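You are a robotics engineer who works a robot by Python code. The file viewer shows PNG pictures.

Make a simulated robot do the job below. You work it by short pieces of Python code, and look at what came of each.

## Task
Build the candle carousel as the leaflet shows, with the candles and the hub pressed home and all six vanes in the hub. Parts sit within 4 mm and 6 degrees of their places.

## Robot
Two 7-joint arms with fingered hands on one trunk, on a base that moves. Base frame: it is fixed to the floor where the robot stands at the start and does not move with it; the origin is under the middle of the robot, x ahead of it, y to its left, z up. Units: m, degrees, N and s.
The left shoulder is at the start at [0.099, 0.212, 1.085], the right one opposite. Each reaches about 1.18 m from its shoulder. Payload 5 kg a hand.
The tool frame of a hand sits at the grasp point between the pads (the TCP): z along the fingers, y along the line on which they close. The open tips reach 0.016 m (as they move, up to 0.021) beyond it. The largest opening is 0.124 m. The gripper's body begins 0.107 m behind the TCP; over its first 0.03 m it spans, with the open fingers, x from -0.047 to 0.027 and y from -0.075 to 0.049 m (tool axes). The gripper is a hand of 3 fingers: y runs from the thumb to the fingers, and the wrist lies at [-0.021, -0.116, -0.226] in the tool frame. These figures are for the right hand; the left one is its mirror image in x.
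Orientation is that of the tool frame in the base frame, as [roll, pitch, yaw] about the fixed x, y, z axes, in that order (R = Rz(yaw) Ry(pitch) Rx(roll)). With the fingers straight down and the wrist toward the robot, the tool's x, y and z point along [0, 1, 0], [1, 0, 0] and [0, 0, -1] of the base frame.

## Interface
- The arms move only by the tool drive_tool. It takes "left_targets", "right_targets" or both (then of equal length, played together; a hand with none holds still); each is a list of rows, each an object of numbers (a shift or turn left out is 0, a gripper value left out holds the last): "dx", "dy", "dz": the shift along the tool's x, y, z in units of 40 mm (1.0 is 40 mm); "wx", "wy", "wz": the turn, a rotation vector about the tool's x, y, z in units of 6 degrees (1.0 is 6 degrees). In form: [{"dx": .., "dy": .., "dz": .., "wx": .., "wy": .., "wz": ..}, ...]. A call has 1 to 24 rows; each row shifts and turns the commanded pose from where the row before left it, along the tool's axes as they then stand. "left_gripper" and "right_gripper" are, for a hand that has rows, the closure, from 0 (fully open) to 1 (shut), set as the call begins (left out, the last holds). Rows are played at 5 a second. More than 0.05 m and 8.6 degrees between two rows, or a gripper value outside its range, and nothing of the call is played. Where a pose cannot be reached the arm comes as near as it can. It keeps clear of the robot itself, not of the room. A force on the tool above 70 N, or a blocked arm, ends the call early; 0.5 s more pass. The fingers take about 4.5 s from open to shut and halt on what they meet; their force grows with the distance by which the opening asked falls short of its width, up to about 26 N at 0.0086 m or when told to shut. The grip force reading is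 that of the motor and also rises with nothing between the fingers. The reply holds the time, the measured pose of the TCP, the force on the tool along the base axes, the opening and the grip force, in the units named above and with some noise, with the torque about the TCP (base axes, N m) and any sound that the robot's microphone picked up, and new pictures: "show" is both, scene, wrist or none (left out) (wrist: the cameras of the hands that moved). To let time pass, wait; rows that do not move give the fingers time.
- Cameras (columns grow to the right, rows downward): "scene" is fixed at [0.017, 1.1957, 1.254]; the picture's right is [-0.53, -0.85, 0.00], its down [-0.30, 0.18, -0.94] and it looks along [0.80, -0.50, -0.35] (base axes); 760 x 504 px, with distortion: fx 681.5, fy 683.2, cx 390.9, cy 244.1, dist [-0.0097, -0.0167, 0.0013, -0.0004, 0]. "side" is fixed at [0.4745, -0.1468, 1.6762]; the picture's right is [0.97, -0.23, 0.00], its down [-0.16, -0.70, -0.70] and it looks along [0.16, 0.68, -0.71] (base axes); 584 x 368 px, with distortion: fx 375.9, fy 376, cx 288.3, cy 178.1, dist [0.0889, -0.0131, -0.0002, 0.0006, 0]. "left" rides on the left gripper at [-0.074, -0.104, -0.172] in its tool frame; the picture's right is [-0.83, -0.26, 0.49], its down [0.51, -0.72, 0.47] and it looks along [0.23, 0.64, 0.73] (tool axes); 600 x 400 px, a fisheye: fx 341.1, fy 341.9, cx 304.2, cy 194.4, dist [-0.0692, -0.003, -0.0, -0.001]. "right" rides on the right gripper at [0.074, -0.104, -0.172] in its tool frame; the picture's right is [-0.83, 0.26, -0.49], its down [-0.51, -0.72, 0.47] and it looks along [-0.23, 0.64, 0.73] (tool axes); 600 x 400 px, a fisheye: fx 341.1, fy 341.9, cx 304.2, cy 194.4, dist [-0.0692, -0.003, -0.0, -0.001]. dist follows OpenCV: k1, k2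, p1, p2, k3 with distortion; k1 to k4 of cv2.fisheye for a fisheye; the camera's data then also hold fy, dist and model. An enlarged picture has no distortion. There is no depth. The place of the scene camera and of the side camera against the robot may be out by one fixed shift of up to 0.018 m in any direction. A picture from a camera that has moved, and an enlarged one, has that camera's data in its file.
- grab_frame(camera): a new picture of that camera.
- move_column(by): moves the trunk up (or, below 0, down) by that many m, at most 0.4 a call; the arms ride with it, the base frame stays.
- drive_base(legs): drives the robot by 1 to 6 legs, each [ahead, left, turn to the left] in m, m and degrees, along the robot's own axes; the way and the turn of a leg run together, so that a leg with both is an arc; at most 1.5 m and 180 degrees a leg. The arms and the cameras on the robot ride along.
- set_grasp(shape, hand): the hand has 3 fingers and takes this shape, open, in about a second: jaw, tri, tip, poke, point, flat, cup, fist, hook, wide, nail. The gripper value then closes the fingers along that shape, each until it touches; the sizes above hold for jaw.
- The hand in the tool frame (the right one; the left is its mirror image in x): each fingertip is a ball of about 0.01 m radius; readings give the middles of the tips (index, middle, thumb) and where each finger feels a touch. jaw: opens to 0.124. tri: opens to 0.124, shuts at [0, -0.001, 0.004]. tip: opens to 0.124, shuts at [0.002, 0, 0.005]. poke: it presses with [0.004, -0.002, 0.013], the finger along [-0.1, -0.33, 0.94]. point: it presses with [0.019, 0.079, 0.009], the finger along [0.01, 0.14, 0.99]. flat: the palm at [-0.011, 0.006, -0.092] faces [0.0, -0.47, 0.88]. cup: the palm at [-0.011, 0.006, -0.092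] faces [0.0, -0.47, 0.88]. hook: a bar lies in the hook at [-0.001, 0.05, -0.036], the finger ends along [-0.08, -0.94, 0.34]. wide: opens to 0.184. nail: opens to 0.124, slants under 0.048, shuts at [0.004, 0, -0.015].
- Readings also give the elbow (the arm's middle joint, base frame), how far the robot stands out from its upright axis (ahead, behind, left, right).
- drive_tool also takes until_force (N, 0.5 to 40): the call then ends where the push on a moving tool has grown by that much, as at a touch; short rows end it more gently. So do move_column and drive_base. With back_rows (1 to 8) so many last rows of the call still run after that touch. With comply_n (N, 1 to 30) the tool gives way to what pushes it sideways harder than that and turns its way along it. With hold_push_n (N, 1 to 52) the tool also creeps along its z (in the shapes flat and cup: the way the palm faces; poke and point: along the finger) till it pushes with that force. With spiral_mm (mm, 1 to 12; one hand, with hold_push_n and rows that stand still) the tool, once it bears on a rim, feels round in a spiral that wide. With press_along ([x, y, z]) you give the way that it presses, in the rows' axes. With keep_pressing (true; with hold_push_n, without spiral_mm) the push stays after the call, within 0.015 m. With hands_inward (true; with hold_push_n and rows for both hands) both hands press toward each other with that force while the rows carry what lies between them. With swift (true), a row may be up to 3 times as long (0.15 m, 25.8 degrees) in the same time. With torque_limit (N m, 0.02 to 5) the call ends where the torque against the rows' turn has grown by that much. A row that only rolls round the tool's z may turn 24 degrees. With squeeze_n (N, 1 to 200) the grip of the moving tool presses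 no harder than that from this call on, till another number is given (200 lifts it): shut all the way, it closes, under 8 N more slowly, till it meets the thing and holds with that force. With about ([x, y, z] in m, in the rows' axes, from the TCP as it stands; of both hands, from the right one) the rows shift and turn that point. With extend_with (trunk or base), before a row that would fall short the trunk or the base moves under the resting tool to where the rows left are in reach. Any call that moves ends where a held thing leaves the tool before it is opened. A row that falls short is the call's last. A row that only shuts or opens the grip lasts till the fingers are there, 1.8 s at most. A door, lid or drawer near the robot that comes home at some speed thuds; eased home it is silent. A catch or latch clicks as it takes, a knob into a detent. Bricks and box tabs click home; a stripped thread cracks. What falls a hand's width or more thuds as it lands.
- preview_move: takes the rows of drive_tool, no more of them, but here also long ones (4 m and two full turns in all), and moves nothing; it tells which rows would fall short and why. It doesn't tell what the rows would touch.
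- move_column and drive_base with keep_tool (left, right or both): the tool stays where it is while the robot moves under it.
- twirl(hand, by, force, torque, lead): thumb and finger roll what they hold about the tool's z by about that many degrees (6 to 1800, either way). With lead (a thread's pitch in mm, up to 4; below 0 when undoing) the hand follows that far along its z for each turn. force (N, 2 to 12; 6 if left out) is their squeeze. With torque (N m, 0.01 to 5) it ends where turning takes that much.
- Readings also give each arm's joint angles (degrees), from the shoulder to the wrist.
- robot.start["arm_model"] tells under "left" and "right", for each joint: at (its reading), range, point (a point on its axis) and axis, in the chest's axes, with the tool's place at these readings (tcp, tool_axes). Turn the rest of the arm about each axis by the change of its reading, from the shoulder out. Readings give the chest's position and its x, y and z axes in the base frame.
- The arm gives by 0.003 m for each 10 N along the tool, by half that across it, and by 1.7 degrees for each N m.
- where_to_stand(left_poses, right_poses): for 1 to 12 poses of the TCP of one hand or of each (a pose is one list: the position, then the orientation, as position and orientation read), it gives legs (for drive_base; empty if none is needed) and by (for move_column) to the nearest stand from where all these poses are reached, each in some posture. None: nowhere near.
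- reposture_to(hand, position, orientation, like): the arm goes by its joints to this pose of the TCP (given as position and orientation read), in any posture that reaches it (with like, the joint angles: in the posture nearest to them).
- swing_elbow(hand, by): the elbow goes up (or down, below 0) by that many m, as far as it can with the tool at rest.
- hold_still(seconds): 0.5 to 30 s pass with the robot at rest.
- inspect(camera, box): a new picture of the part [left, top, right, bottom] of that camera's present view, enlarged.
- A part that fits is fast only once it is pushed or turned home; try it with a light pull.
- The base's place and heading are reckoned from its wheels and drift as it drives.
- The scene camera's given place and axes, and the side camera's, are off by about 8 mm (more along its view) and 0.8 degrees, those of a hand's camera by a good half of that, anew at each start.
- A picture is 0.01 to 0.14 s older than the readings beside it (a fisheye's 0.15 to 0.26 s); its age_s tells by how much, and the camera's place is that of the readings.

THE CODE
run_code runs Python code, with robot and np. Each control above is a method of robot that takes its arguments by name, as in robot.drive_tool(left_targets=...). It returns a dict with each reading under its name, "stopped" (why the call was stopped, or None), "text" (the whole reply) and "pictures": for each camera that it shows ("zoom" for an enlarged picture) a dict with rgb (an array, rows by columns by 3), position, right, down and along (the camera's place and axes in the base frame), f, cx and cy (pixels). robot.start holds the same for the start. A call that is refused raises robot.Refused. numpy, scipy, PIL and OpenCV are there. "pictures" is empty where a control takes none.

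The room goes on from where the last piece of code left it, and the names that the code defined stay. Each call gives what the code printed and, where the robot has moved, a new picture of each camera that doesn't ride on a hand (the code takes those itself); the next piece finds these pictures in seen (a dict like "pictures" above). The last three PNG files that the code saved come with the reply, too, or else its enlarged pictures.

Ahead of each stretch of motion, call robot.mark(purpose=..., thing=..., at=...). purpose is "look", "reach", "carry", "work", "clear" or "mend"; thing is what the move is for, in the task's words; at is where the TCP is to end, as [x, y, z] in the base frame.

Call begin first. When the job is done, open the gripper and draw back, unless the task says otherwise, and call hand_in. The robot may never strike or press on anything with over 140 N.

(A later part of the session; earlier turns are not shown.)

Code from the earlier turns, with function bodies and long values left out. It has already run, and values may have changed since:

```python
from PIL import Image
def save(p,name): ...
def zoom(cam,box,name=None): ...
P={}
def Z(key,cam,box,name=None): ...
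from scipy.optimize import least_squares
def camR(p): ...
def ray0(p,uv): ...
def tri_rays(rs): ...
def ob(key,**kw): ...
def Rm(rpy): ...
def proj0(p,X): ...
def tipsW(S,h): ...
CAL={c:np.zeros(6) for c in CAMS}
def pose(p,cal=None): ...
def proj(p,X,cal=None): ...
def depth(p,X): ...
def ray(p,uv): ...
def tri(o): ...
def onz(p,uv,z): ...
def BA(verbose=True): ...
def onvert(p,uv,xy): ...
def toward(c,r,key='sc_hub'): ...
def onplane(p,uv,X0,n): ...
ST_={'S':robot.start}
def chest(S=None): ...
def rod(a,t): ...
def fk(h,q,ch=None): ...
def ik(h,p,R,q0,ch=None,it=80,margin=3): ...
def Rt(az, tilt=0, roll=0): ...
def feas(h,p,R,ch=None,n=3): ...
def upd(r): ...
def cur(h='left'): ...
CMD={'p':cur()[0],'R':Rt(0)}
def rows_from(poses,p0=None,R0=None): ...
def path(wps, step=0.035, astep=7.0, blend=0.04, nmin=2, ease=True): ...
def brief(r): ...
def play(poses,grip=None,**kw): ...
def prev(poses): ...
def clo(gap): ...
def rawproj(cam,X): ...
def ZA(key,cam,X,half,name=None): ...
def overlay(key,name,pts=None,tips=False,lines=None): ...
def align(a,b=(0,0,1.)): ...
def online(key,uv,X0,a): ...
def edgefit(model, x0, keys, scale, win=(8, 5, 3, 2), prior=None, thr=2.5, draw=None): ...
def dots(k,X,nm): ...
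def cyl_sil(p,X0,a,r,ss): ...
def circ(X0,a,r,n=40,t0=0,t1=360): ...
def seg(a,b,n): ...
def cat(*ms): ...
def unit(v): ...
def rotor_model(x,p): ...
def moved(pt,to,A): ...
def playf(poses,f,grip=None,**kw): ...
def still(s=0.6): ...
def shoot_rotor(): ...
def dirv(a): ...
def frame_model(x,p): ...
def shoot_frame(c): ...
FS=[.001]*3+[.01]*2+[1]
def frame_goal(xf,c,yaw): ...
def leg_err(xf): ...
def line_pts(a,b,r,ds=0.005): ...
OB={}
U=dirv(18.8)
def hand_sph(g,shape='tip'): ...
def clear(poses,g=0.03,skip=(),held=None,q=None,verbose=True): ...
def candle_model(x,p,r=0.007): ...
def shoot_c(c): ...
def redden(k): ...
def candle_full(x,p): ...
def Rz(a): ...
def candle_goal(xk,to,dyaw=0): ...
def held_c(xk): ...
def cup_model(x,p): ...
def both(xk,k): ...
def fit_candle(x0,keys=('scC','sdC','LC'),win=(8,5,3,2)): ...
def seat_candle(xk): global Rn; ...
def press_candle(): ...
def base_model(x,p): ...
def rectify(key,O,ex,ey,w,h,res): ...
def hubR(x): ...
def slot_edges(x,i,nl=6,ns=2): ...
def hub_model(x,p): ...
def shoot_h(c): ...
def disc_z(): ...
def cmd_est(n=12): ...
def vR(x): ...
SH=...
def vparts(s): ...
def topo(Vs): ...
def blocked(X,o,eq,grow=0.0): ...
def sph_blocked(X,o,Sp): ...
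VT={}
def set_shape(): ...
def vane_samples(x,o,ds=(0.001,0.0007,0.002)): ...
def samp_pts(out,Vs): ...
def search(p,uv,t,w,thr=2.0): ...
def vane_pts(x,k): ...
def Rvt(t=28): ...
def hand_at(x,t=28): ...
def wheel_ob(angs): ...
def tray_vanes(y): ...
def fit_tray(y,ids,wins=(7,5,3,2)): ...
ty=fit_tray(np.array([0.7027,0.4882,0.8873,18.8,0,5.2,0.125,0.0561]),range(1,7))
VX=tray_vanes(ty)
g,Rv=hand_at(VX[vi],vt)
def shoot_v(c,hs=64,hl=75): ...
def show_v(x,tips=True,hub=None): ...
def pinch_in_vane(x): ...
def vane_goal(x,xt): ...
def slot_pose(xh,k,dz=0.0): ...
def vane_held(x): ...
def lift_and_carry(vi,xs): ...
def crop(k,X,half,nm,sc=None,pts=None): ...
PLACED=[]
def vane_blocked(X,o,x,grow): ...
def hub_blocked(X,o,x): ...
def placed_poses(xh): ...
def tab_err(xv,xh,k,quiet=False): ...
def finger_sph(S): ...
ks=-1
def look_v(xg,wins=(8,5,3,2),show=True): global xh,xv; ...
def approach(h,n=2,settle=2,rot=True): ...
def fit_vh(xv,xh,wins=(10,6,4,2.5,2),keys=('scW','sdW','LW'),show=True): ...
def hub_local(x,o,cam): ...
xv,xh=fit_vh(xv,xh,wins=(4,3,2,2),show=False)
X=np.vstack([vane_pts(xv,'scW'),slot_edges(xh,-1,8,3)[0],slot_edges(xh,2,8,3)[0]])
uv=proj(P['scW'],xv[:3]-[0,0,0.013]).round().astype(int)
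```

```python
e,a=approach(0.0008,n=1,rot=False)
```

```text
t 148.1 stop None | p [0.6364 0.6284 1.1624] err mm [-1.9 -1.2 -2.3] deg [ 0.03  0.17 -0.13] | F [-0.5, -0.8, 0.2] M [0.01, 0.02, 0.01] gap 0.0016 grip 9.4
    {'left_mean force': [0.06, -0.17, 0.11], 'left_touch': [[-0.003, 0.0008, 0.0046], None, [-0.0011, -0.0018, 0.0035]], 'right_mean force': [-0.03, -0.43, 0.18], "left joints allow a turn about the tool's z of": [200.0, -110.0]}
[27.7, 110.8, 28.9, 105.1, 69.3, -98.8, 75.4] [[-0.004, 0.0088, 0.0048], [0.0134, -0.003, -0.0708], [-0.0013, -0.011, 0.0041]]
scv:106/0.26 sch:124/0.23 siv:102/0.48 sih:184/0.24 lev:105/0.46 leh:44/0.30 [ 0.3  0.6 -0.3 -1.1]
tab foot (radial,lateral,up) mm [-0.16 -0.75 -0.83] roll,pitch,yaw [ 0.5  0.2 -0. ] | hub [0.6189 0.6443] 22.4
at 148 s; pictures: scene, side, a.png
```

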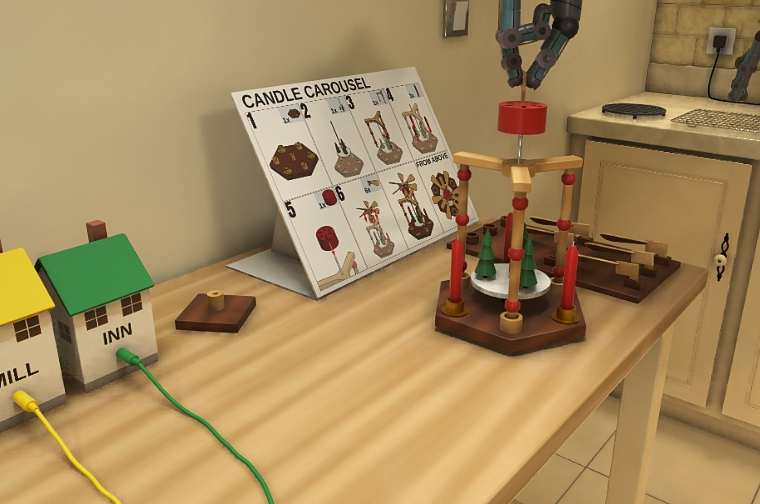

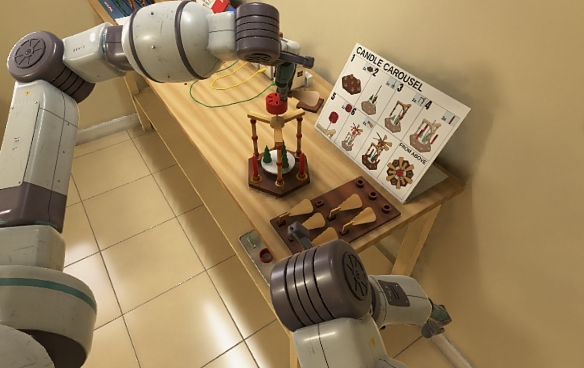

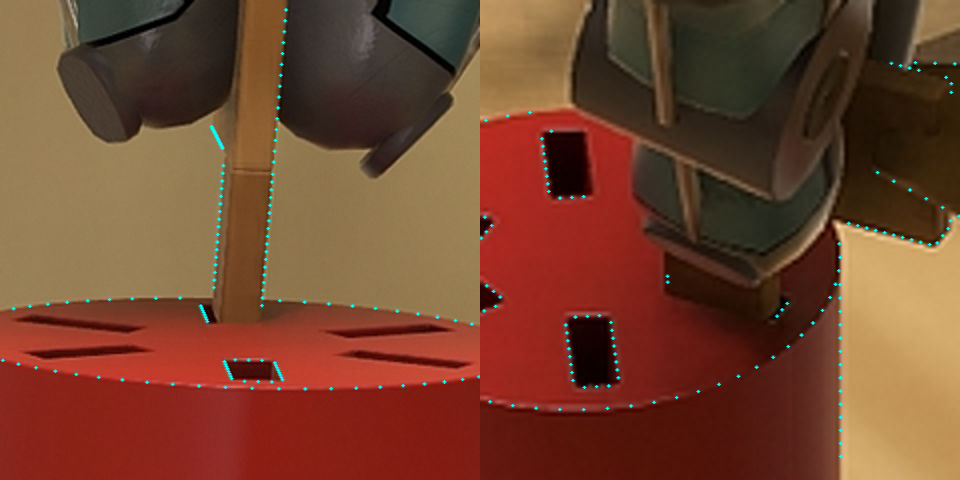

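```python
def insert(e,lim=3.0,corr=0.7):
    Rs=vR(slot_pose(xh,ks));p0=CMD['p'].copy();Rn=CMD['R'];z0=cur()[0][2];d=-Rs[:,:2]@e[:2]/1000*corr
    depth_=0.016+e[2]/1000+0.004;zs=[0.0015,0.0035,0.006]+list(np.linspace(0.009,depth_,5))
    robot.mark(purpose='work',thing='vane',at=list(p0-[0,0,depth_-0.004]))
    r=playf([(p0+d-[0,0,z],Rn) for z in zs],lim);dz=z0-cur()[0][2];print('travel',dz)
    return look_v(xv-[0,0,dz,0,0,0])
e,a=insert(e);save(P['scW'],'b.png');save(P['LW'],'c.png')
```

```text
t 150.4 stop stopped in row 8 (left hand): the force on the tool changed by as much as was asked; the commanded pose now lies on the row's line, as far along as the tool got | p [0.6378 0.6298 1.1492] err mm [-1.  -0.2  3.7] deg [ 0.03  0.17 -0.13] | F [0.0, 0.8, 0.7] M [-0.02, 0.01, 0.02] gap 0.0015 grip 10.1
    {'left_touch': [[-0.0028, 0.0011, 0.0042], None, [-0.0018, -0.0033, 0.0038]], "left joints allow a turn about the tool's z of": [210.0, -120.0], 'stopped in row 8 (left hand)': "the force on the tool changed by as much as was asked; the commanded pose now lies on the row's line, as far along as the tool got"}
travel 0.0132000000000001
scv:75/0.52 sch:114/0.25 siv:105/0.44 sih:151/0.24 lev:101/0.42 leh:24/0.21 [ 0.2  0.5  0.1 -1.1]
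tab foot (radial,lateral,up) mm [  0.48   0.19 -14.11] roll,pitch,yaw [0.6 0.4 0.1] | hub [0.6186 0.644 ] 22.4
at 150 s; pictures: scene, side, a.png, b.png, c.png
```

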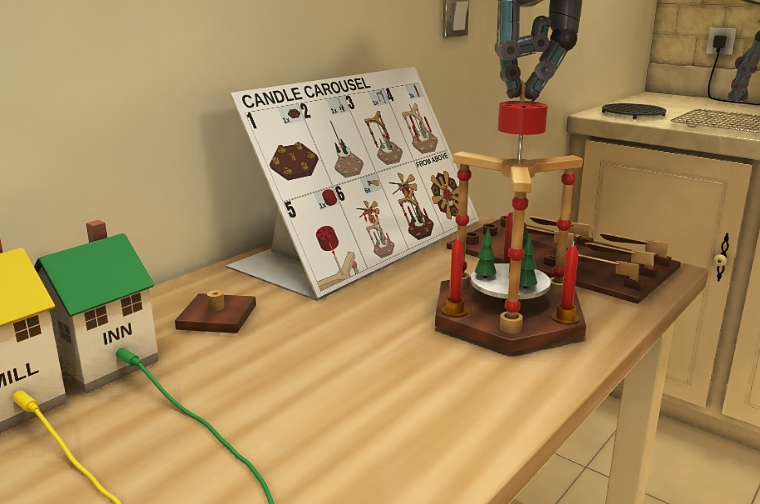

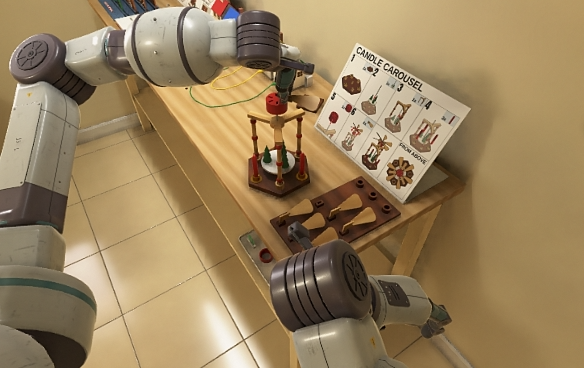

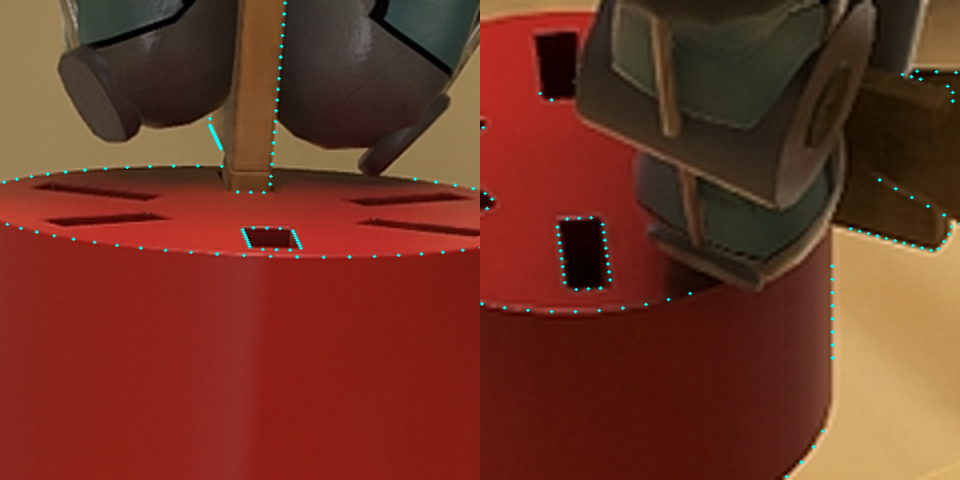

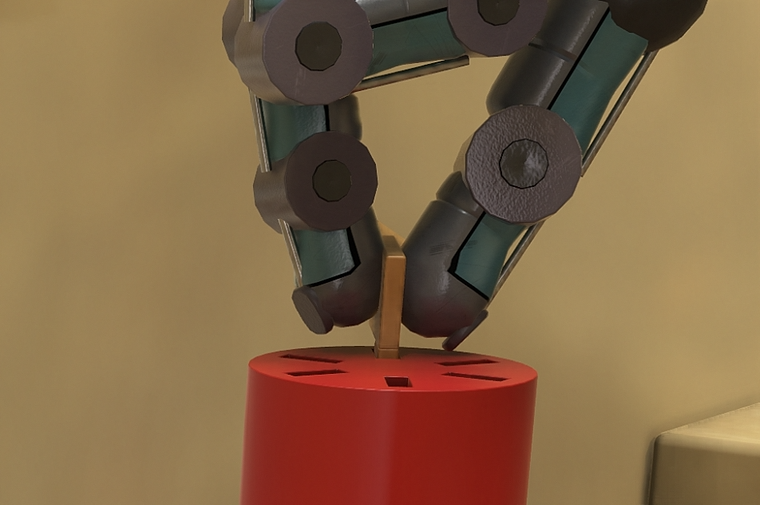

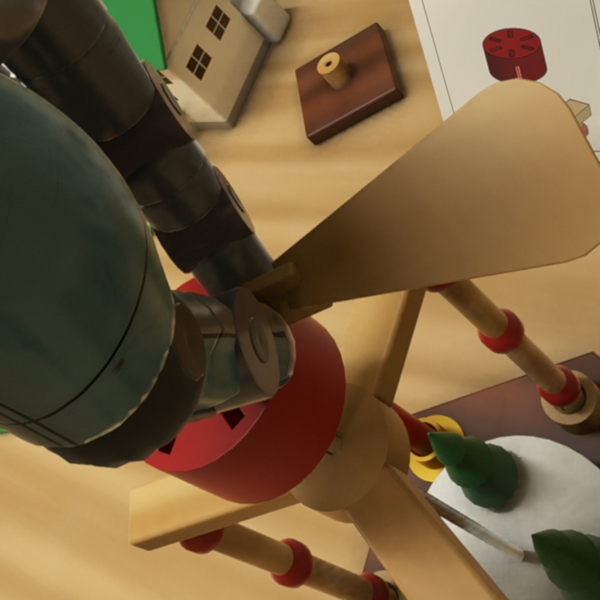

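```python
def hubtop_model(x,p): return cat(circ(x[:3],np.array([0,0,1.]),0.0279,60),*[slot_edges(x,i) for i in range(6)])
x7=edgefit(hubtop_model,np.r_[0.5266,0.9146,0.8906,0,0,46.1],['L7'],FS,win=(6,4,2),prior=[.003,.003,1e-6,1e-6,1e-6,3]);print(x7)
ims=[crop('L7',x7[:3],50,None,sc=5)]
for dep in(0.014,0.017):
    ims.append(crop('L7',x7[:3],50,None,sc=5,pts=np.vstack([slot_edges(x7-[0,0,dep,0,0,0],i,8,4)[0] for i in range(6)])))
Image.fromarray(np.clip(np.hstack(ims).astype(float)**0.7*5.3,0,255).astype(np.uint8)).save('a.png')
```

```text
fit: n [113] med|r| [0.23]
[ 0.5277  0.9146  0.8906  0.     -0.     46.0874]
at 150 s; pictures: a.png
```

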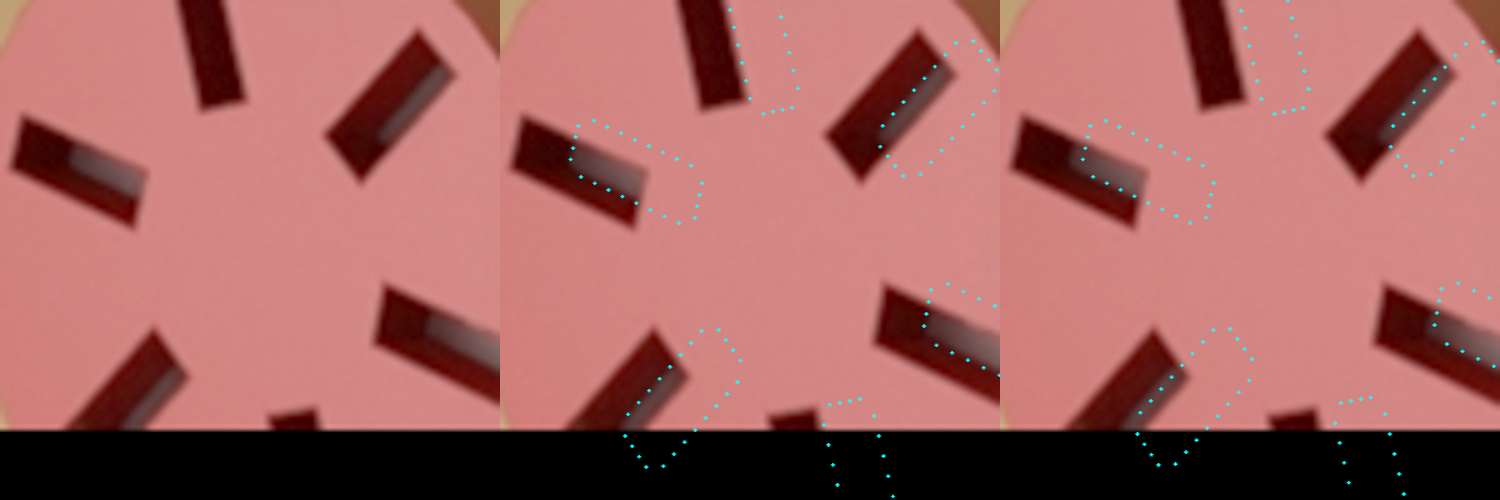

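```python
def placed_poses(xh): return [slot_pose(xh,k,0.002)+[0,0,0,0,3.5,0] for k in PLACED]
def release_turn(turn,gap=0.012,rise=0.035):
    p0=CMD['p'].copy();R0=CMD['R'];off=np.r_[(CMD['p']-cur()[0])[:2],0];c=np.r_[xh[:2],0]+off*0.5
    n=max(2,int(np.ceil(abs(turn)/6))+2);w=np.array([min(1,(k+.7)/2.5,(n-k-.5)/3.5) for k in range(n)]);f=np.cumsum(w)/w.sum()
    arc=[(c+Rz(turn*a)@(p0-c)+[0,0,0.002],Rz(turn*a)@R0) for a in f]
    robot.mark(purpose='clear',thing='vane',at=list(p0))
    r=play([(p0,R0)],grip=clo(gap));print(r['left_fingertips'])
    robot.mark(purpose='work',thing='hub',at=list(arc[-1][0]))
    r=play(arc+[arc[-1]]*2)
    robot.mark(purpose='clear',thing='vane',at=list(arc[-1][0]+[0,0,rise]))
    r=play(path([(arc[-1][0]+[0,0,rise],None)],step=0.015))
def fit_hub(x0,wins=(6,4,2.5,2),scan=14):
    global xh
    shoot_v(np.r_[x0[:2],1.14],hl=100);best=None
    def run(x,wins,keys):
        y=np.r_[x,np.zeros(4)]
        pj=lambda p,X,y:proj(p,X)+(y[6:8] if p['cam']=='scene' else y[8:10])
        for w in wins:
            data=[]
            for k in keys:
                p=P[k];o=pose(p)[0];X0,T=hub_local(y[:6],o,p['cam']);R=hubR(y[:6]);X=X0@R.T+y[:3];uv=pj(p,X,y)
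                ok,m,n=search(p,uv,pj(p,X+1e-4*T@R.T,y)-uv,min(w,4) if k=='sdW' else w*1.5,4);ok&=~sph_blocked(X,o,finger_sph(p['S']))
                for xp in placed_poses(y[:6]): ok&=~vane_blocked(X,o,xp,0.0012)
                data.append((p,X0[ok],m[ok],n[ok]))
            def res(y): return np.concatenate([((pj(p,X0@hubR(y[:6]).T+y[:3],y)-m)*n).sum(1) for p,X0,m,n in data]+[y[3:5]/0.003,[(y[2]-1.1341)/0.0002],y[6:]/1.0])
            so=least_squares(res,y,x_scale=np.r_[FS,np.ones(4)],loss='cauchy',f_scale=max(.7,w/3),max_nfev=20);y=so.x
        return y[:6],int((np.abs(so.fun)<0.7).sum())
    out=[run(x0+[0,0,0,0,0,d],wins,('scW','sdW')) for d in np.arange(-scan,scan+1,7)]
    print([(round(float(x[5]),1),s) for x,s in out]);xh=max(out,key=lambda t:t[1])[0];print('hub',xh)
    for k,nm in(('scW','b.png'),('sdW','c.png')):
        dots(k,np.vstack([hub_local(xh,pose(P[k])[0],'side')[0]@hubR(xh).T+xh[:3]]+[vane_pts(xp,k)[::3] for xp in placed_poses(xh)]),nm)
release_turn(-58);PLACED.append(ks)
fit_hub(xh+[0,0,0,0,0,-50],scan=21);save(P['LW'],'a.png')
```

```text
t 151.8 stop None | p [0.6379 0.6299 1.1493] err mm [-0.9 -0.1 -2.2] deg [ 0.03  0.17 -0.13] | F [0.1, -0.3, 0.2] M [-0.02, 0.0, -0.02] gap 0.0128 grip 0.2
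    {'left_mean force': [0.09, -0.06, 0.78], 'left_touch': [None, None, [0.0004, -0.02, 0.0144]], 'right_mean force': [0.15, 0.23, -0.14], "left joints allow a turn about the tool's z of": [210.0, -120.0]}
[[-0.0025, 0.0137, 0.0048], [0.0134, -0.003, -0.0708], [-0.0006, -0.0172, 0.0031]]
t 154.7 stop None | p [0.6179 0.6205 1.1509] err mm [ 0.4  0.5 -2.6] deg [ 0.17 -0.13 -0.04] | F [-0.5, -0.3, 0.6] M [0.0, -0.02, 0.02] gap 0.012 grip 0.1
    {'left_mean force': [0.19, -0.07, 0.42], 'right_mean force': [0.01, -0.4, 0.11], "left joints allow a turn about the tool's z of": [170.0, -180.0]}
t 156.1 stop None | p [0.6164 0.6219 1.1866] err mm [-1.1  1.9 -1.9] deg [ 0.06 -0.04  0.07] | F [-0.4, -1.0, -0.4] M [0.0, -0.02, -0.02] gap 0.012 grip 0.1
    {"left joints allow a turn about the tool's z of": [160.0, -180.0]}
[(-50.6, 208), (-47.2, 204), (-23.3, 217), (-20.9, 231), (-20.7, 231), (-7.5, 295), (-7.5, 294)]
hub [ 0.6188  0.6433  1.1341  0.0063  0.0002 -7.5151]
at 156 s; pictures: scene, side, b.png, c.png, a.png
```

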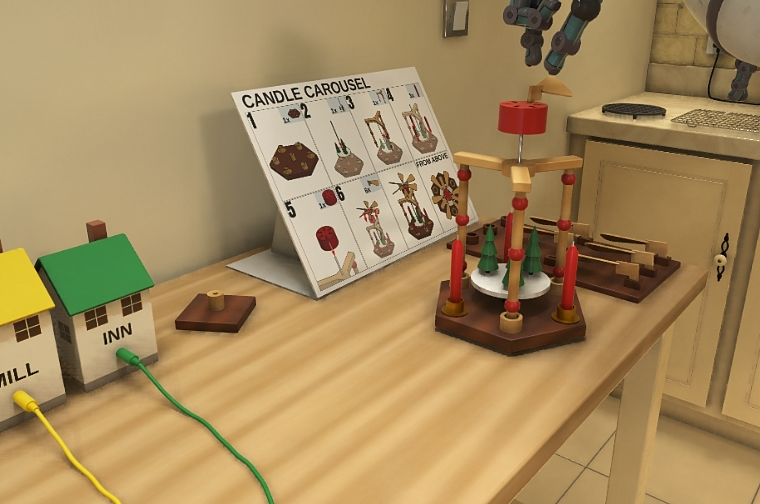

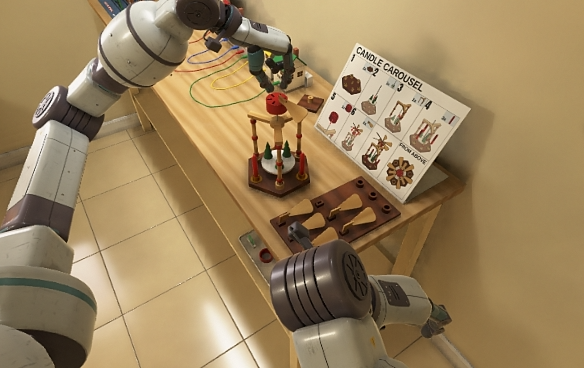

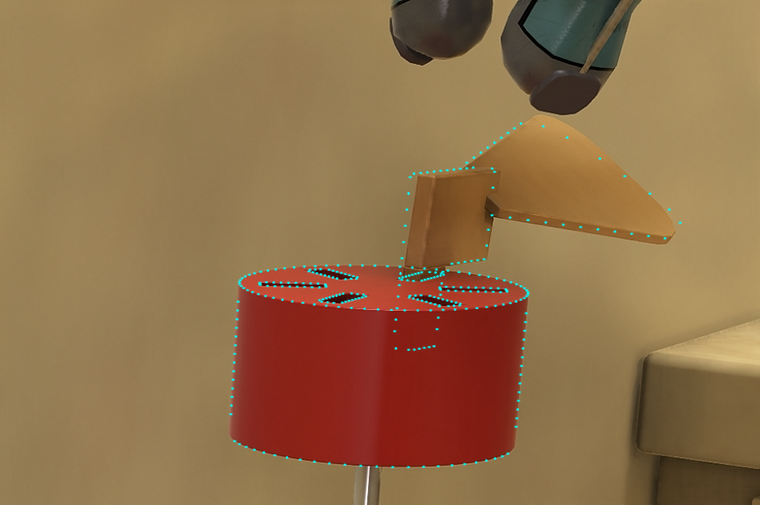

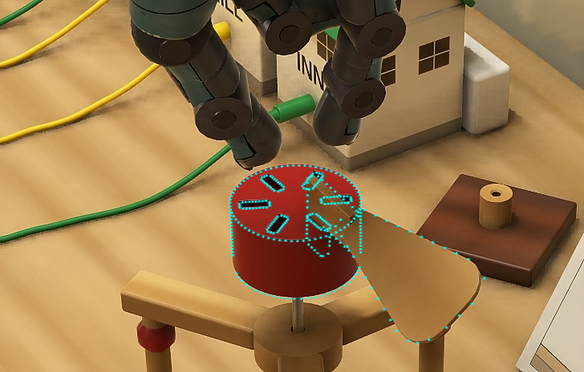

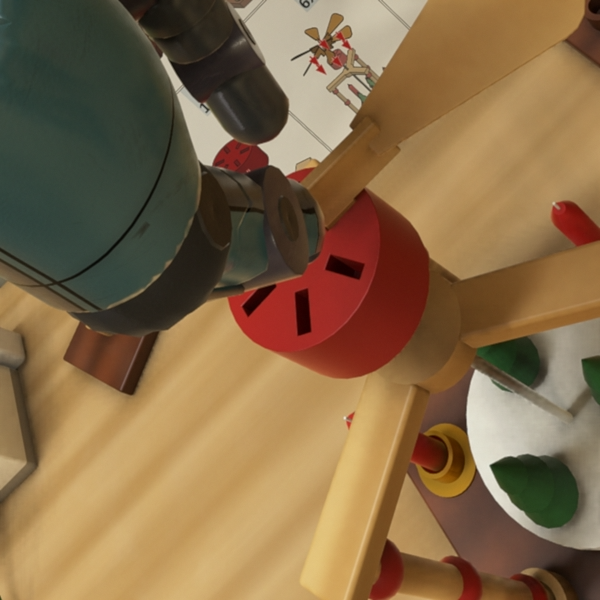

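```python
for dt in(0.5,1.0):
    r=upd(robot.hold_still(seconds=dt));print(r['time']);fit_hub(xh+[0,0,0,0,0,7],scan=21)
```

```text
156.6
[(-20.9, 221), (-7.6, 293), (-7.5, 293), (-7.6, 294), (7.0, 216), (7.2, 219), (9.8, 203)]
hub [ 0.6188  0.6433  1.1341  0.0064  0.0004 -7.5555]
157.6
[(-21.0, 221), (-7.5, 295), (-7.5, 295), (-7.6, 295), (7.0, 216), (7.1, 220), (9.9, 204)]
hub [ 0.6189  0.6432  1.134   0.0064  0.0001 -7.5488]
at 158 s; pictures: scene, side, b.png, c.png
```

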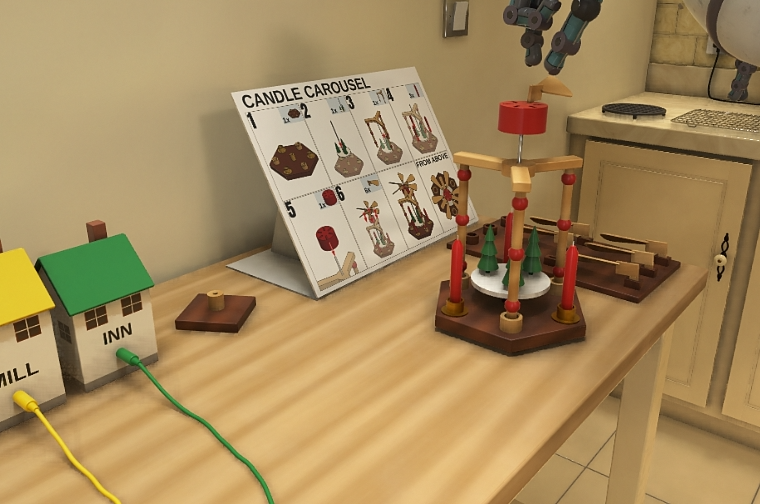

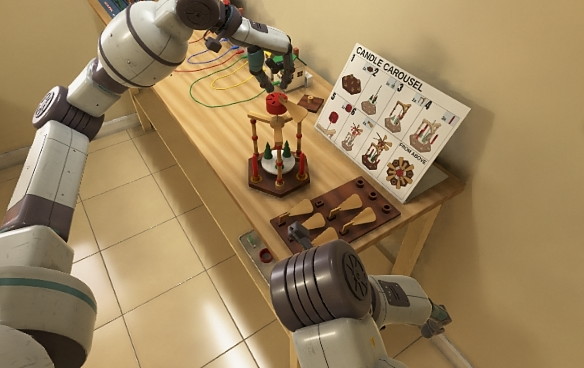

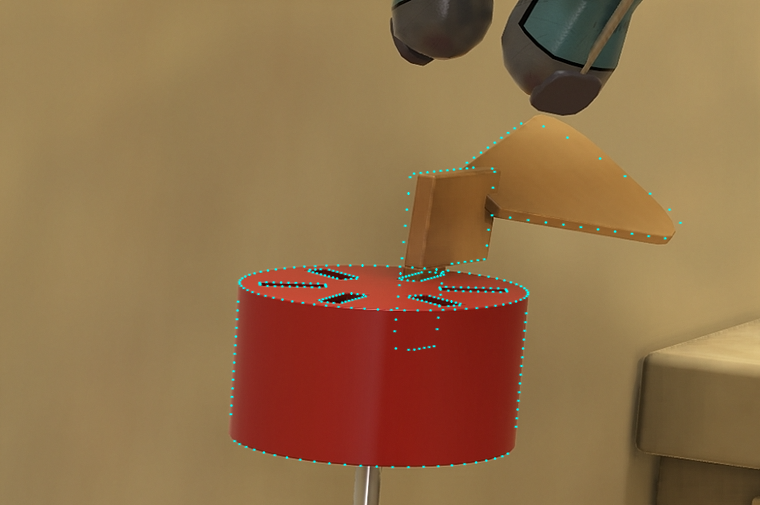

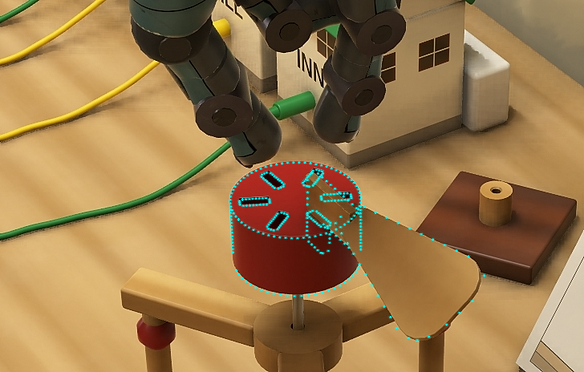

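```python
def check_placed(k,show=False,keys=('scW','sdW','LW')):
    global PLACED
    sv=list(PLACED);PLACED=[j for j in sv if j!=k]
    try: x,h=fit_vh(slot_pose(xh,k,0.002)+[0,0,0,0,4,0],xh,wins=(6,4,2.5,2),show=show,keys=keys)
    finally: PLACED=sv
    print('vane',k,end=' ');e,a=tab_err(x,h,k);print('   total deg',np.linalg.norm(a).round(1));return x
x=check_placed(-1,'all');dots('scW',vane_pts(x,'scW'),'a.png')
```

```text
scv:152/0.41 sch:142/0.25 siv:152/0.23 sih:174/0.25 lev:115/0.44 leh:94/0.25 [ 0.5  0.3 -0.2 -1. ]
vane -1 tab foot (radial,lateral,up) mm [ -0.52   0.69 -14.04] roll,pitch,yaw [3.5 3.8 0.5] | hub [0.6188 0.6434] -7.4
   total deg 5.2
at 158 s; pictures: b.png, c.png, a.png
```

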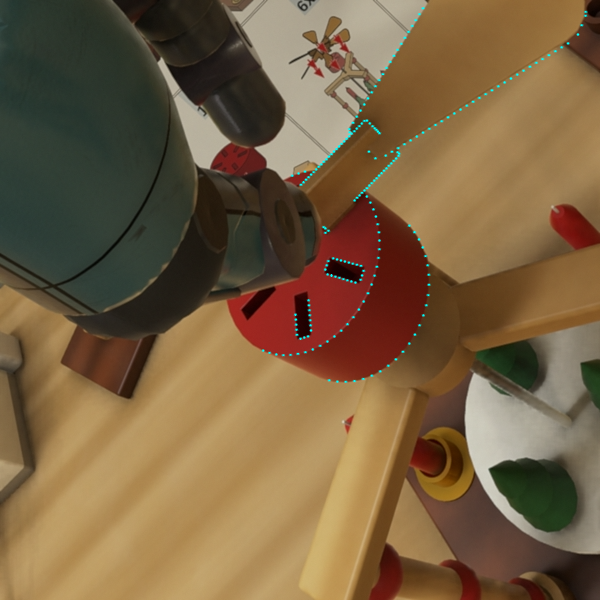

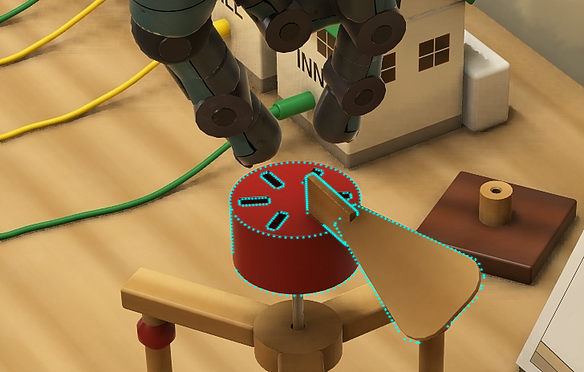

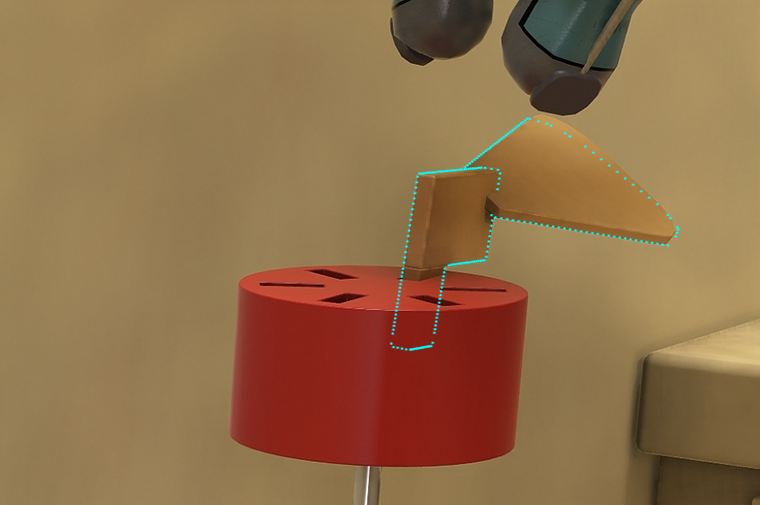

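```python
PV=np.array([0.0075,0,0.0118])
def set_wheel():
    if PLACED: OB['wheel']=wheel_ob([xh[5]+60*k for k in PLACED])
def sync():
    ce=cmd_est(6).mean(0);print('sync mm',((ce-CMD['p'])*1000).round(1),'meas-est',((cur()[0]-ce)*1000).round(1))
def reach_vane(vi,vt,via=None,hover=0.022):
    global g,Rv
    set_wheel();g,Rv=hand_at(VX[vi],vt);p0=CMD['p']
    Rl=Rz(-10)@Rv
    wp=(via or [((0.675,0.55,1.205),Rt(35,4)),((0.725,0.46,1.12),Rt(72,4))])+[(g+[0.002,-0.002,0.07],Rl),(g+[0,0,hover],Rv)]
    ps=path(wp,astep=8.3,blend=0.03);print(len(ps));clear(ps,0.022,skip=[f'V{vi}']);rr=robot.preview_move(left_targets=rows_from(ps))
    if 'every row' not in rr['text']: print(rr['text']);return None
    return ps
ty2=fit_tray(ty.copy(),[1,2,3,5,6]);print((ty2-ty)[:3]*1000)
vi=5;vt=5;ps=reach_vane(vi,vt)
robot.mark(purpose='reach',thing='vane',at=list(g))
r=play((ps+[ps[-1]])[:24],grip=clo(0.019));v=pinch_in_vane(VX[vi])
shoot_v(VX[vi][:3]+U*0.025+[0,0,0.015]);show_v(VX[vi])
```

```text
tray [ 0.7026  0.4884  0.8871 18.6343 -1.4049  5.1841  0.1252  0.0561] 0.4273502606314583
[-0.3138 -0.3552 -0.0418]
16
{'V1': (41, 15, 4), 'V2': (26, 15, 4), 'V3': (30, 15, 0), 'V6': (23, 15, 0), 'hub': (39, 0, 0), 'wheel': (23, 5, 4)} q [ -14.  144.   32.   88.  107. -104.  141.] elbow [0.43 0.48 1.31]
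t 161.3 stop None | p [0.7283 0.4362 0.9222] err mm [ 0.3 -2.4 -2.3] deg [0.1  0.24 0.18] | F [-0.9, 0.6, 0.1] M [0.04, 0.0, 0.02] gap 0.017 grip 0.0
    {"left joints allow a turn about the tool's z of": [290.0, -40.0]}
pinch in vane frame mm [ 5.2 -2.4 31.4]
at 161 s; pictures: scene, side, a.png, b.png, c.png
```

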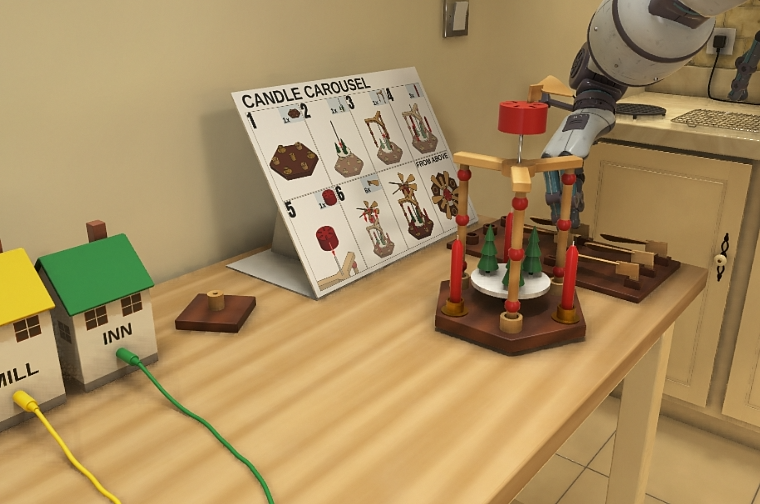

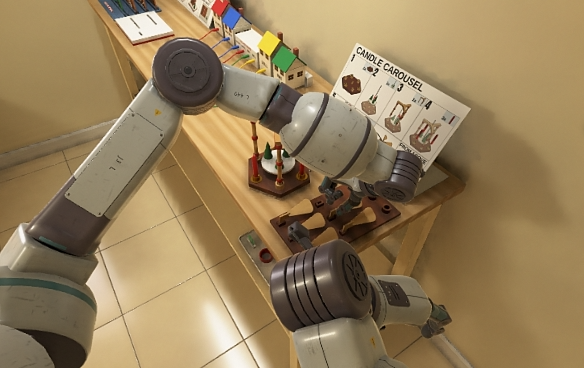

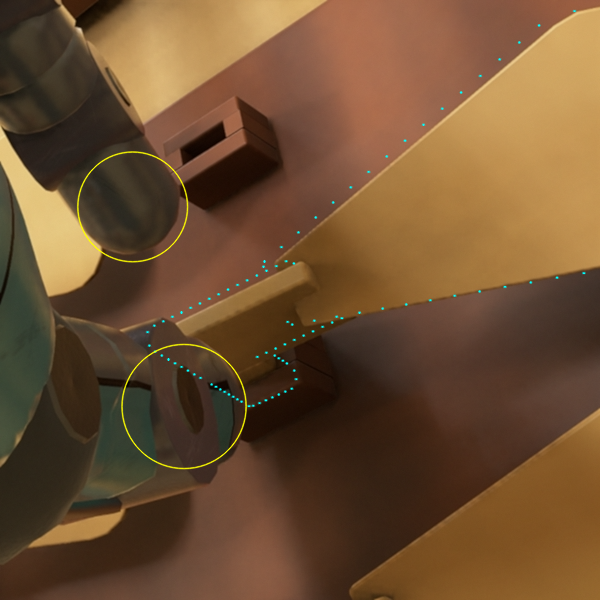

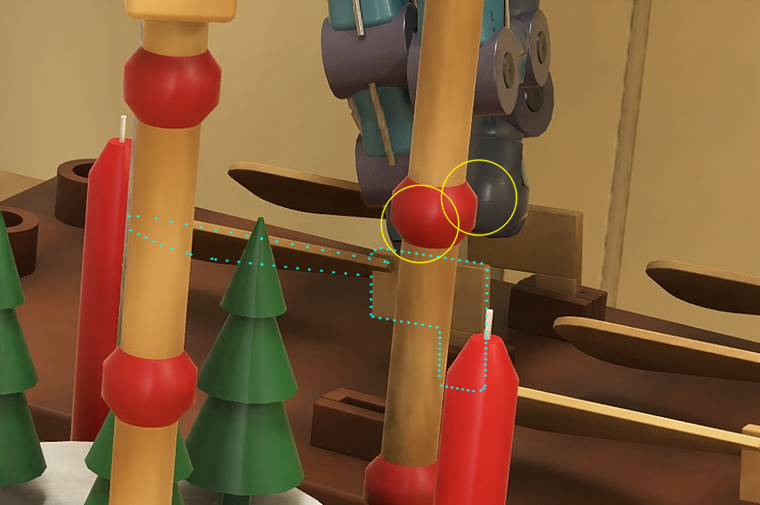

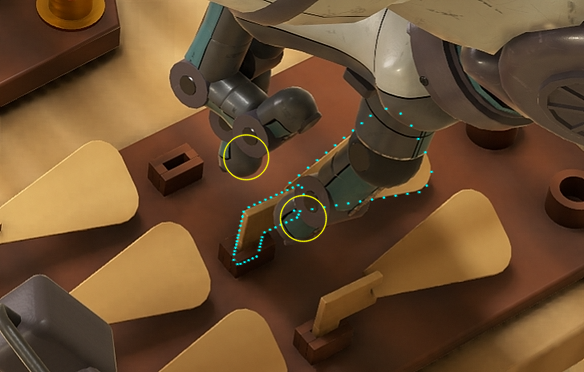

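```python
def take_vane(v):
    R=vR(VX[vi]);d=R@(PV-v/1000);lat=R[:,1]*(R[:,1]@d);g1=CMD['p']+d-0.4*lat-[0,0,0.0007]
    robot.mark(purpose='reach',thing='vane',at=list(g1))
    r=play(path([(g1,Rv)],step=0.012));v=pinch_in_vane(VX[vi])
    if abs(v[0]-PV[0]*1000)<2.5 and abs(v[1])<2 and abs(v[2]-PV[2]*1000-0.2)<1.9 and not r['stopped']:
        r=play([(g1,Rv)]*4,grip=1.0,squeeze_n=10);print(r['left_fingertips']);return r.get('left_touch') is not None
    return False
def lift_and_carry(vi,xs,bias=(2.5,0,2.0),lift_yaw=-6):
    x=VX[vi];g0=CMD['p'].copy();Rv=CMD['R'];zz=vR(x)[:,2];hd=vane_held(x);OB.pop(f'V{vi}',None);set_wheel()
    xs=xs+np.r_[0,0,0,bias];xs[:3]+=np.r_[(cur()[0]-CMD['p'])[:2]*0.5,0]
    mid=np.r_[x[:2]*0.35+np.array([0.745,0.46])*0.65,1.05,0,2,-6];mid2=np.r_[0.73,0.50,1.21,0,0,min(xs[5]+8,-10)];mid3=xs+np.r_[dirv(xs[5])*0.008,0,0,0];mid3[2]=1.20
    wp=[vane_goal(x,x+np.r_[zz*0.05,0,0,lift_yaw]),vane_goal(x,mid),vane_goal(x,mid2),vane_goal(x,mid3),vane_goal(x,xs)]
    sv=CMD['p'];CMD['p']=g0+zz*0.0192;ps=path(wp,step=0.036,blend=0.03);CMD['p']=sv
    print(len(ps));clear(ps,0.004,held=hd)
    rr=robot.preview_move(left_targets=rows_from([(g0+zz*0.0192,Rv)]+ps))
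    if 'every row' not in rr['text']: print(rr['text']);return False
    robot.mark(purpose='carry',thing='vane',at=list(wp[-1][0]-[0,0,xs[2]-xh[2]-0.002]))
    r=playf([(g0+zz*0.0048*k,Rv) for k in range(1,5)],3.0)
    if r['stopped']: return False
    r=play((ps+[ps[-1]]*4)[:24]);print(r['left_fingertips'],r['left_joint angles']);return not r['stopped']
ok=take_vane(v);print(ok)
ks=0
if ok:
    xs=slot_pose(xh,ks,0.016+0.009);ok=lift_and_carry(vi,xs);print(ok)
    if ok: e,a=look_v(xs,wins=(14,10,6,4,2.5,2),show='all')
if not ok: shoot_v(VX[vi][:3]+U*0.025+[0,0,0.015]);show_v(VX[vi])
```

```text
t 162.5 stop None | p [0.7269 0.4391 0.9031] err mm [-1.2 -1.1 -0.9] deg [0.14 0.15 0.08] | F [0.5, 1.3, -0.3] M [-0.01, 0.02, -0.02] gap 0.017 grip 0.0
    {"left joints allow a turn about the tool's z of": [300.0, -40.0]}
pinch in vane frame mm [ 6.5  0.8 12.3]
t 164.5 stop None | p [0.7271 0.439  0.9028] err mm [-1.  -1.2 -1.2] deg [0.14 0.15 0.08] | F [-0.1, -2.2, -0.9] M [0.0, 0.03, -0.01] gap 0.0001 grip 9.9
    {'left_mean force': [0.31, -0.79, 0.18], 'left_touch': [[-0.002, 0.0025, 0.0041], None, [-0.0003, -0.0028, 0.0045]], 'right_mean force': [-0.01, 0.13, 0.04], "left joints allow a turn about the tool's z of": [300.0, -40.0]}
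[[-0.0034, 0.0081, 0.0055], [0.0124, -0.0044, -0.068], [0.0, -0.0095, 0.003]]
True
17
{'shaft': (29, 16, 19), 'V1': (43, 0, 19), 'V2': (25, 0, 19), 'V3': (39, 0, 19), 'V6': (11, 0, 30), 'hub': (6, 16, 19), 'wheel': (3, 16, 19)} q [  19.  124.   26.   94.   80. -108.   99.] elbow [0.21 0.6  1.34]
t 165.8 stop None | p [0.7303 0.4412 0.9216] err mm [ 0.6  0.5 -1.6] deg [0.14 0.15 0.08] | F [0.3, 0.9, -0.3] M [0.03, 0.01, 0.0] gap 0.0001 grip 9.6
    {'left_touch': [[-0.0025, 0.0032, 0.0035], None, [-0.0004, -0.0006, 0.004]], "left joints allow a turn about the tool's z of": [290.0, -40.0]}
t 170.1 stop None | p [0.6427 0.6423 1.1747] err mm [ 0.1  1.5 -2. ] deg [-0.29  0.13 -0.26] | F [-0.3, -0.5, -0.1] M [0.02, 0.02, 0.03] gap 0.0001 grip 9.6
    {'left_mean force': [0.07, 0.18, 0.02], 'left_touch': [[-0.002, 0.0021, 0.0048], None, [-0.0012, -0.0027, 0.0038]], 'right_mean force': [-0.11, -0.17, -0.08], "left joints allow a turn about the tool's z of": [190.0, -60.0]}
[[-0.0034, 0.0081, 0.0055], [0.013, -0.0033, -0.0712], [-0.0001, -0.0102, 0.0025]] [22.9, 128.8, 18.1, 94.0, 84.4, -102.9, 99.1]
True
scv:123/0.27 sch:114/0.26 siv:129/0.46 sih:161/0.25 lev:117/0.52 leh:80/0.27 [ 0.3  0.7 -0.3 -1.1]
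tab foot (radial,lateral,up) mm [ 0.43  2.77 11.36] roll,pitch,yaw [ 1.1 -0.1 -1.9] | hub [0.6188 0.6434] -7.3
at 170 s; pictures: scene, side, a.png, b.png, c.png
```

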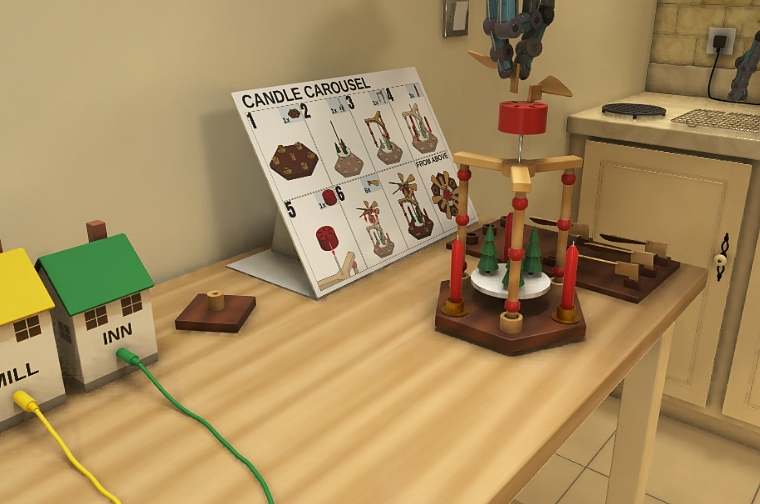

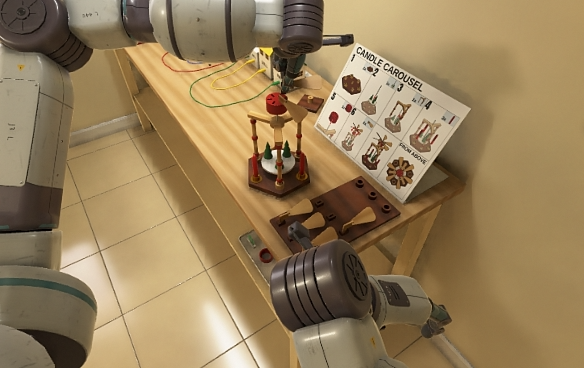

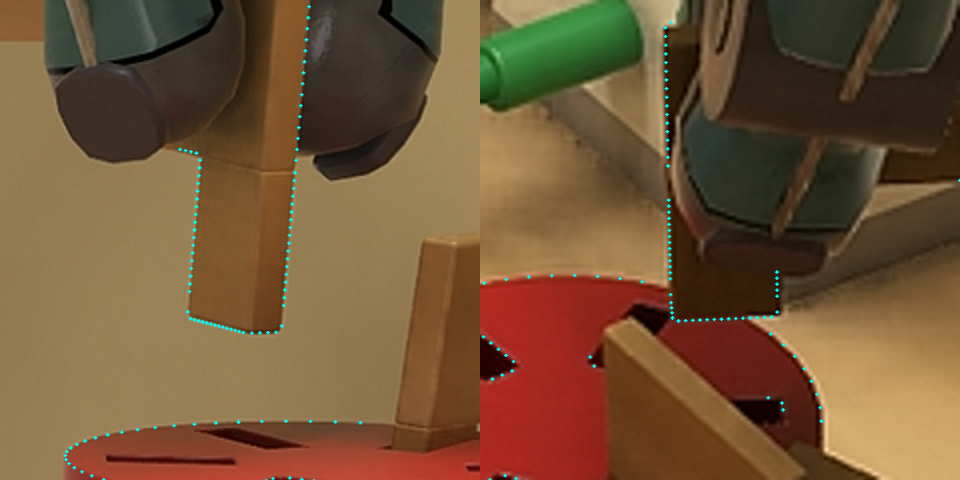

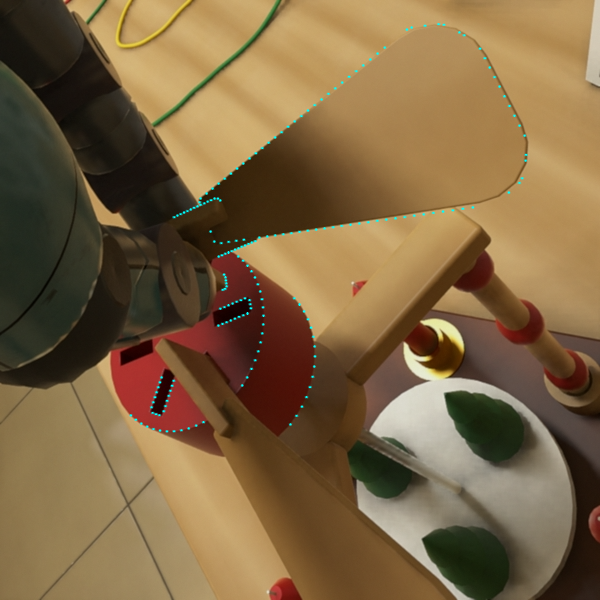

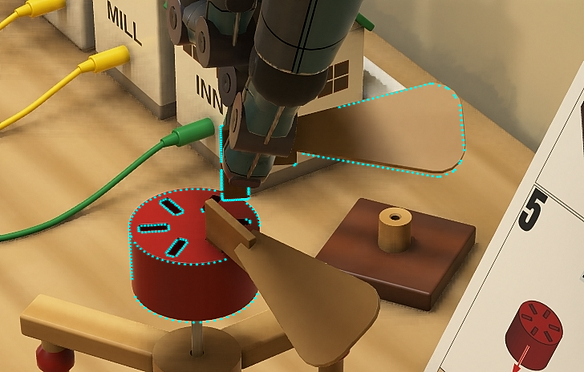

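```python
def servo(e,a,maxn=4,tol=0.6):
    for i in range(maxn):
        good=np.abs(e[:2]).max()<tol
        if (good and e[2]<2.6) or e[2]<0.2: break
        h=0.0045 if e[2]>7 else (0.002 if e[2]>3.2 else 0.0013)
        e,a=approach(h,n=2 if e[2]>7 else 1,rot=np.abs(a).max()>1.5)
    return e,a
e,a=servo(e,a)
```

```text
t 171.1 stop None | p [0.6422 0.6391 1.1695] err mm [ 0.2  0.2 -0.3] deg [-0.12 -0.15 -0.28] | F [0.3, 0.3, -0.2] M [0.03, -0.02, 0.03] gap 0.0001 grip 10.3
    {'left_mean force': [-0.48, -0.25, -0.32], 'left_touch': [[-0.0018, 0.0018, 0.0049], None, [-0.0012, -0.0019, 0.0041]], 'right_mean force': [-0.05, 0.04, 0.13], "left joints allow a turn about the tool's z of": [190.0, -60.0]}
[22.0, 128.9, 18.3, 93.5, 85.7, -103.5, 101.0] [[-0.0034, 0.0081, 0.0055], [0.013, -0.0033, -0.0712], [-0.0001, -0.0102, 0.0025]]
scv:124/0.27 sch:114/0.24 siv:113/0.48 sih:158/0.23 lev:114/0.31 leh:47/0.28 [ 0.4  0.8 -0.5 -1.1]
tab foot (radial,lateral,up) mm [ 1.15 -0.32  5.22] roll,pitch,yaw [ 0.3 -0.4  0.6] | hub [0.6189 0.6433] -7.5
t 171.8 stop None | p [0.6413 0.6411 1.1646] err mm [ 0.4  1.7 -1.9] deg [-0.12 -0.15 -0.28] | F [0.9, 0.5, 0.3] M [0.01, 0.01, -0.05] gap 0.0001 grip 10.3
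    {'left_mean force': [-0.08, -0.1, 0.0], 'left_touch': [[-0.0021, 0.0012, 0.0054], None, [-0.0008, -0.0027, 0.0036]], 'right_mean force': [0.34, 0.23, 0.32], "left joints allow a turn about the tool's z of": [190.0, -60.0]}
[22.2, 128.6, 18.1, 93.9, 85.5, -103.4, 101.3] [[-0.0034, 0.0081, 0.0055], [0.013, -0.0033, -0.0712], [-0.0001, -0.0102, 0.0025]]
scv:120/0.27 sch:108/0.23 siv:101/0.48 sih:153/0.24 lev:115/0.28 leh:40/0.26 [ 0.5  0.7 -0.3 -1. ]
tab foot (radial,lateral,up) mm [0.21 0.16 1.16] roll,pitch,yaw [ 0.1 -0.6  0.6] | hub [0.6188 0.6434] -7.5
at 172 s; pictures: scene, side, a.png
```

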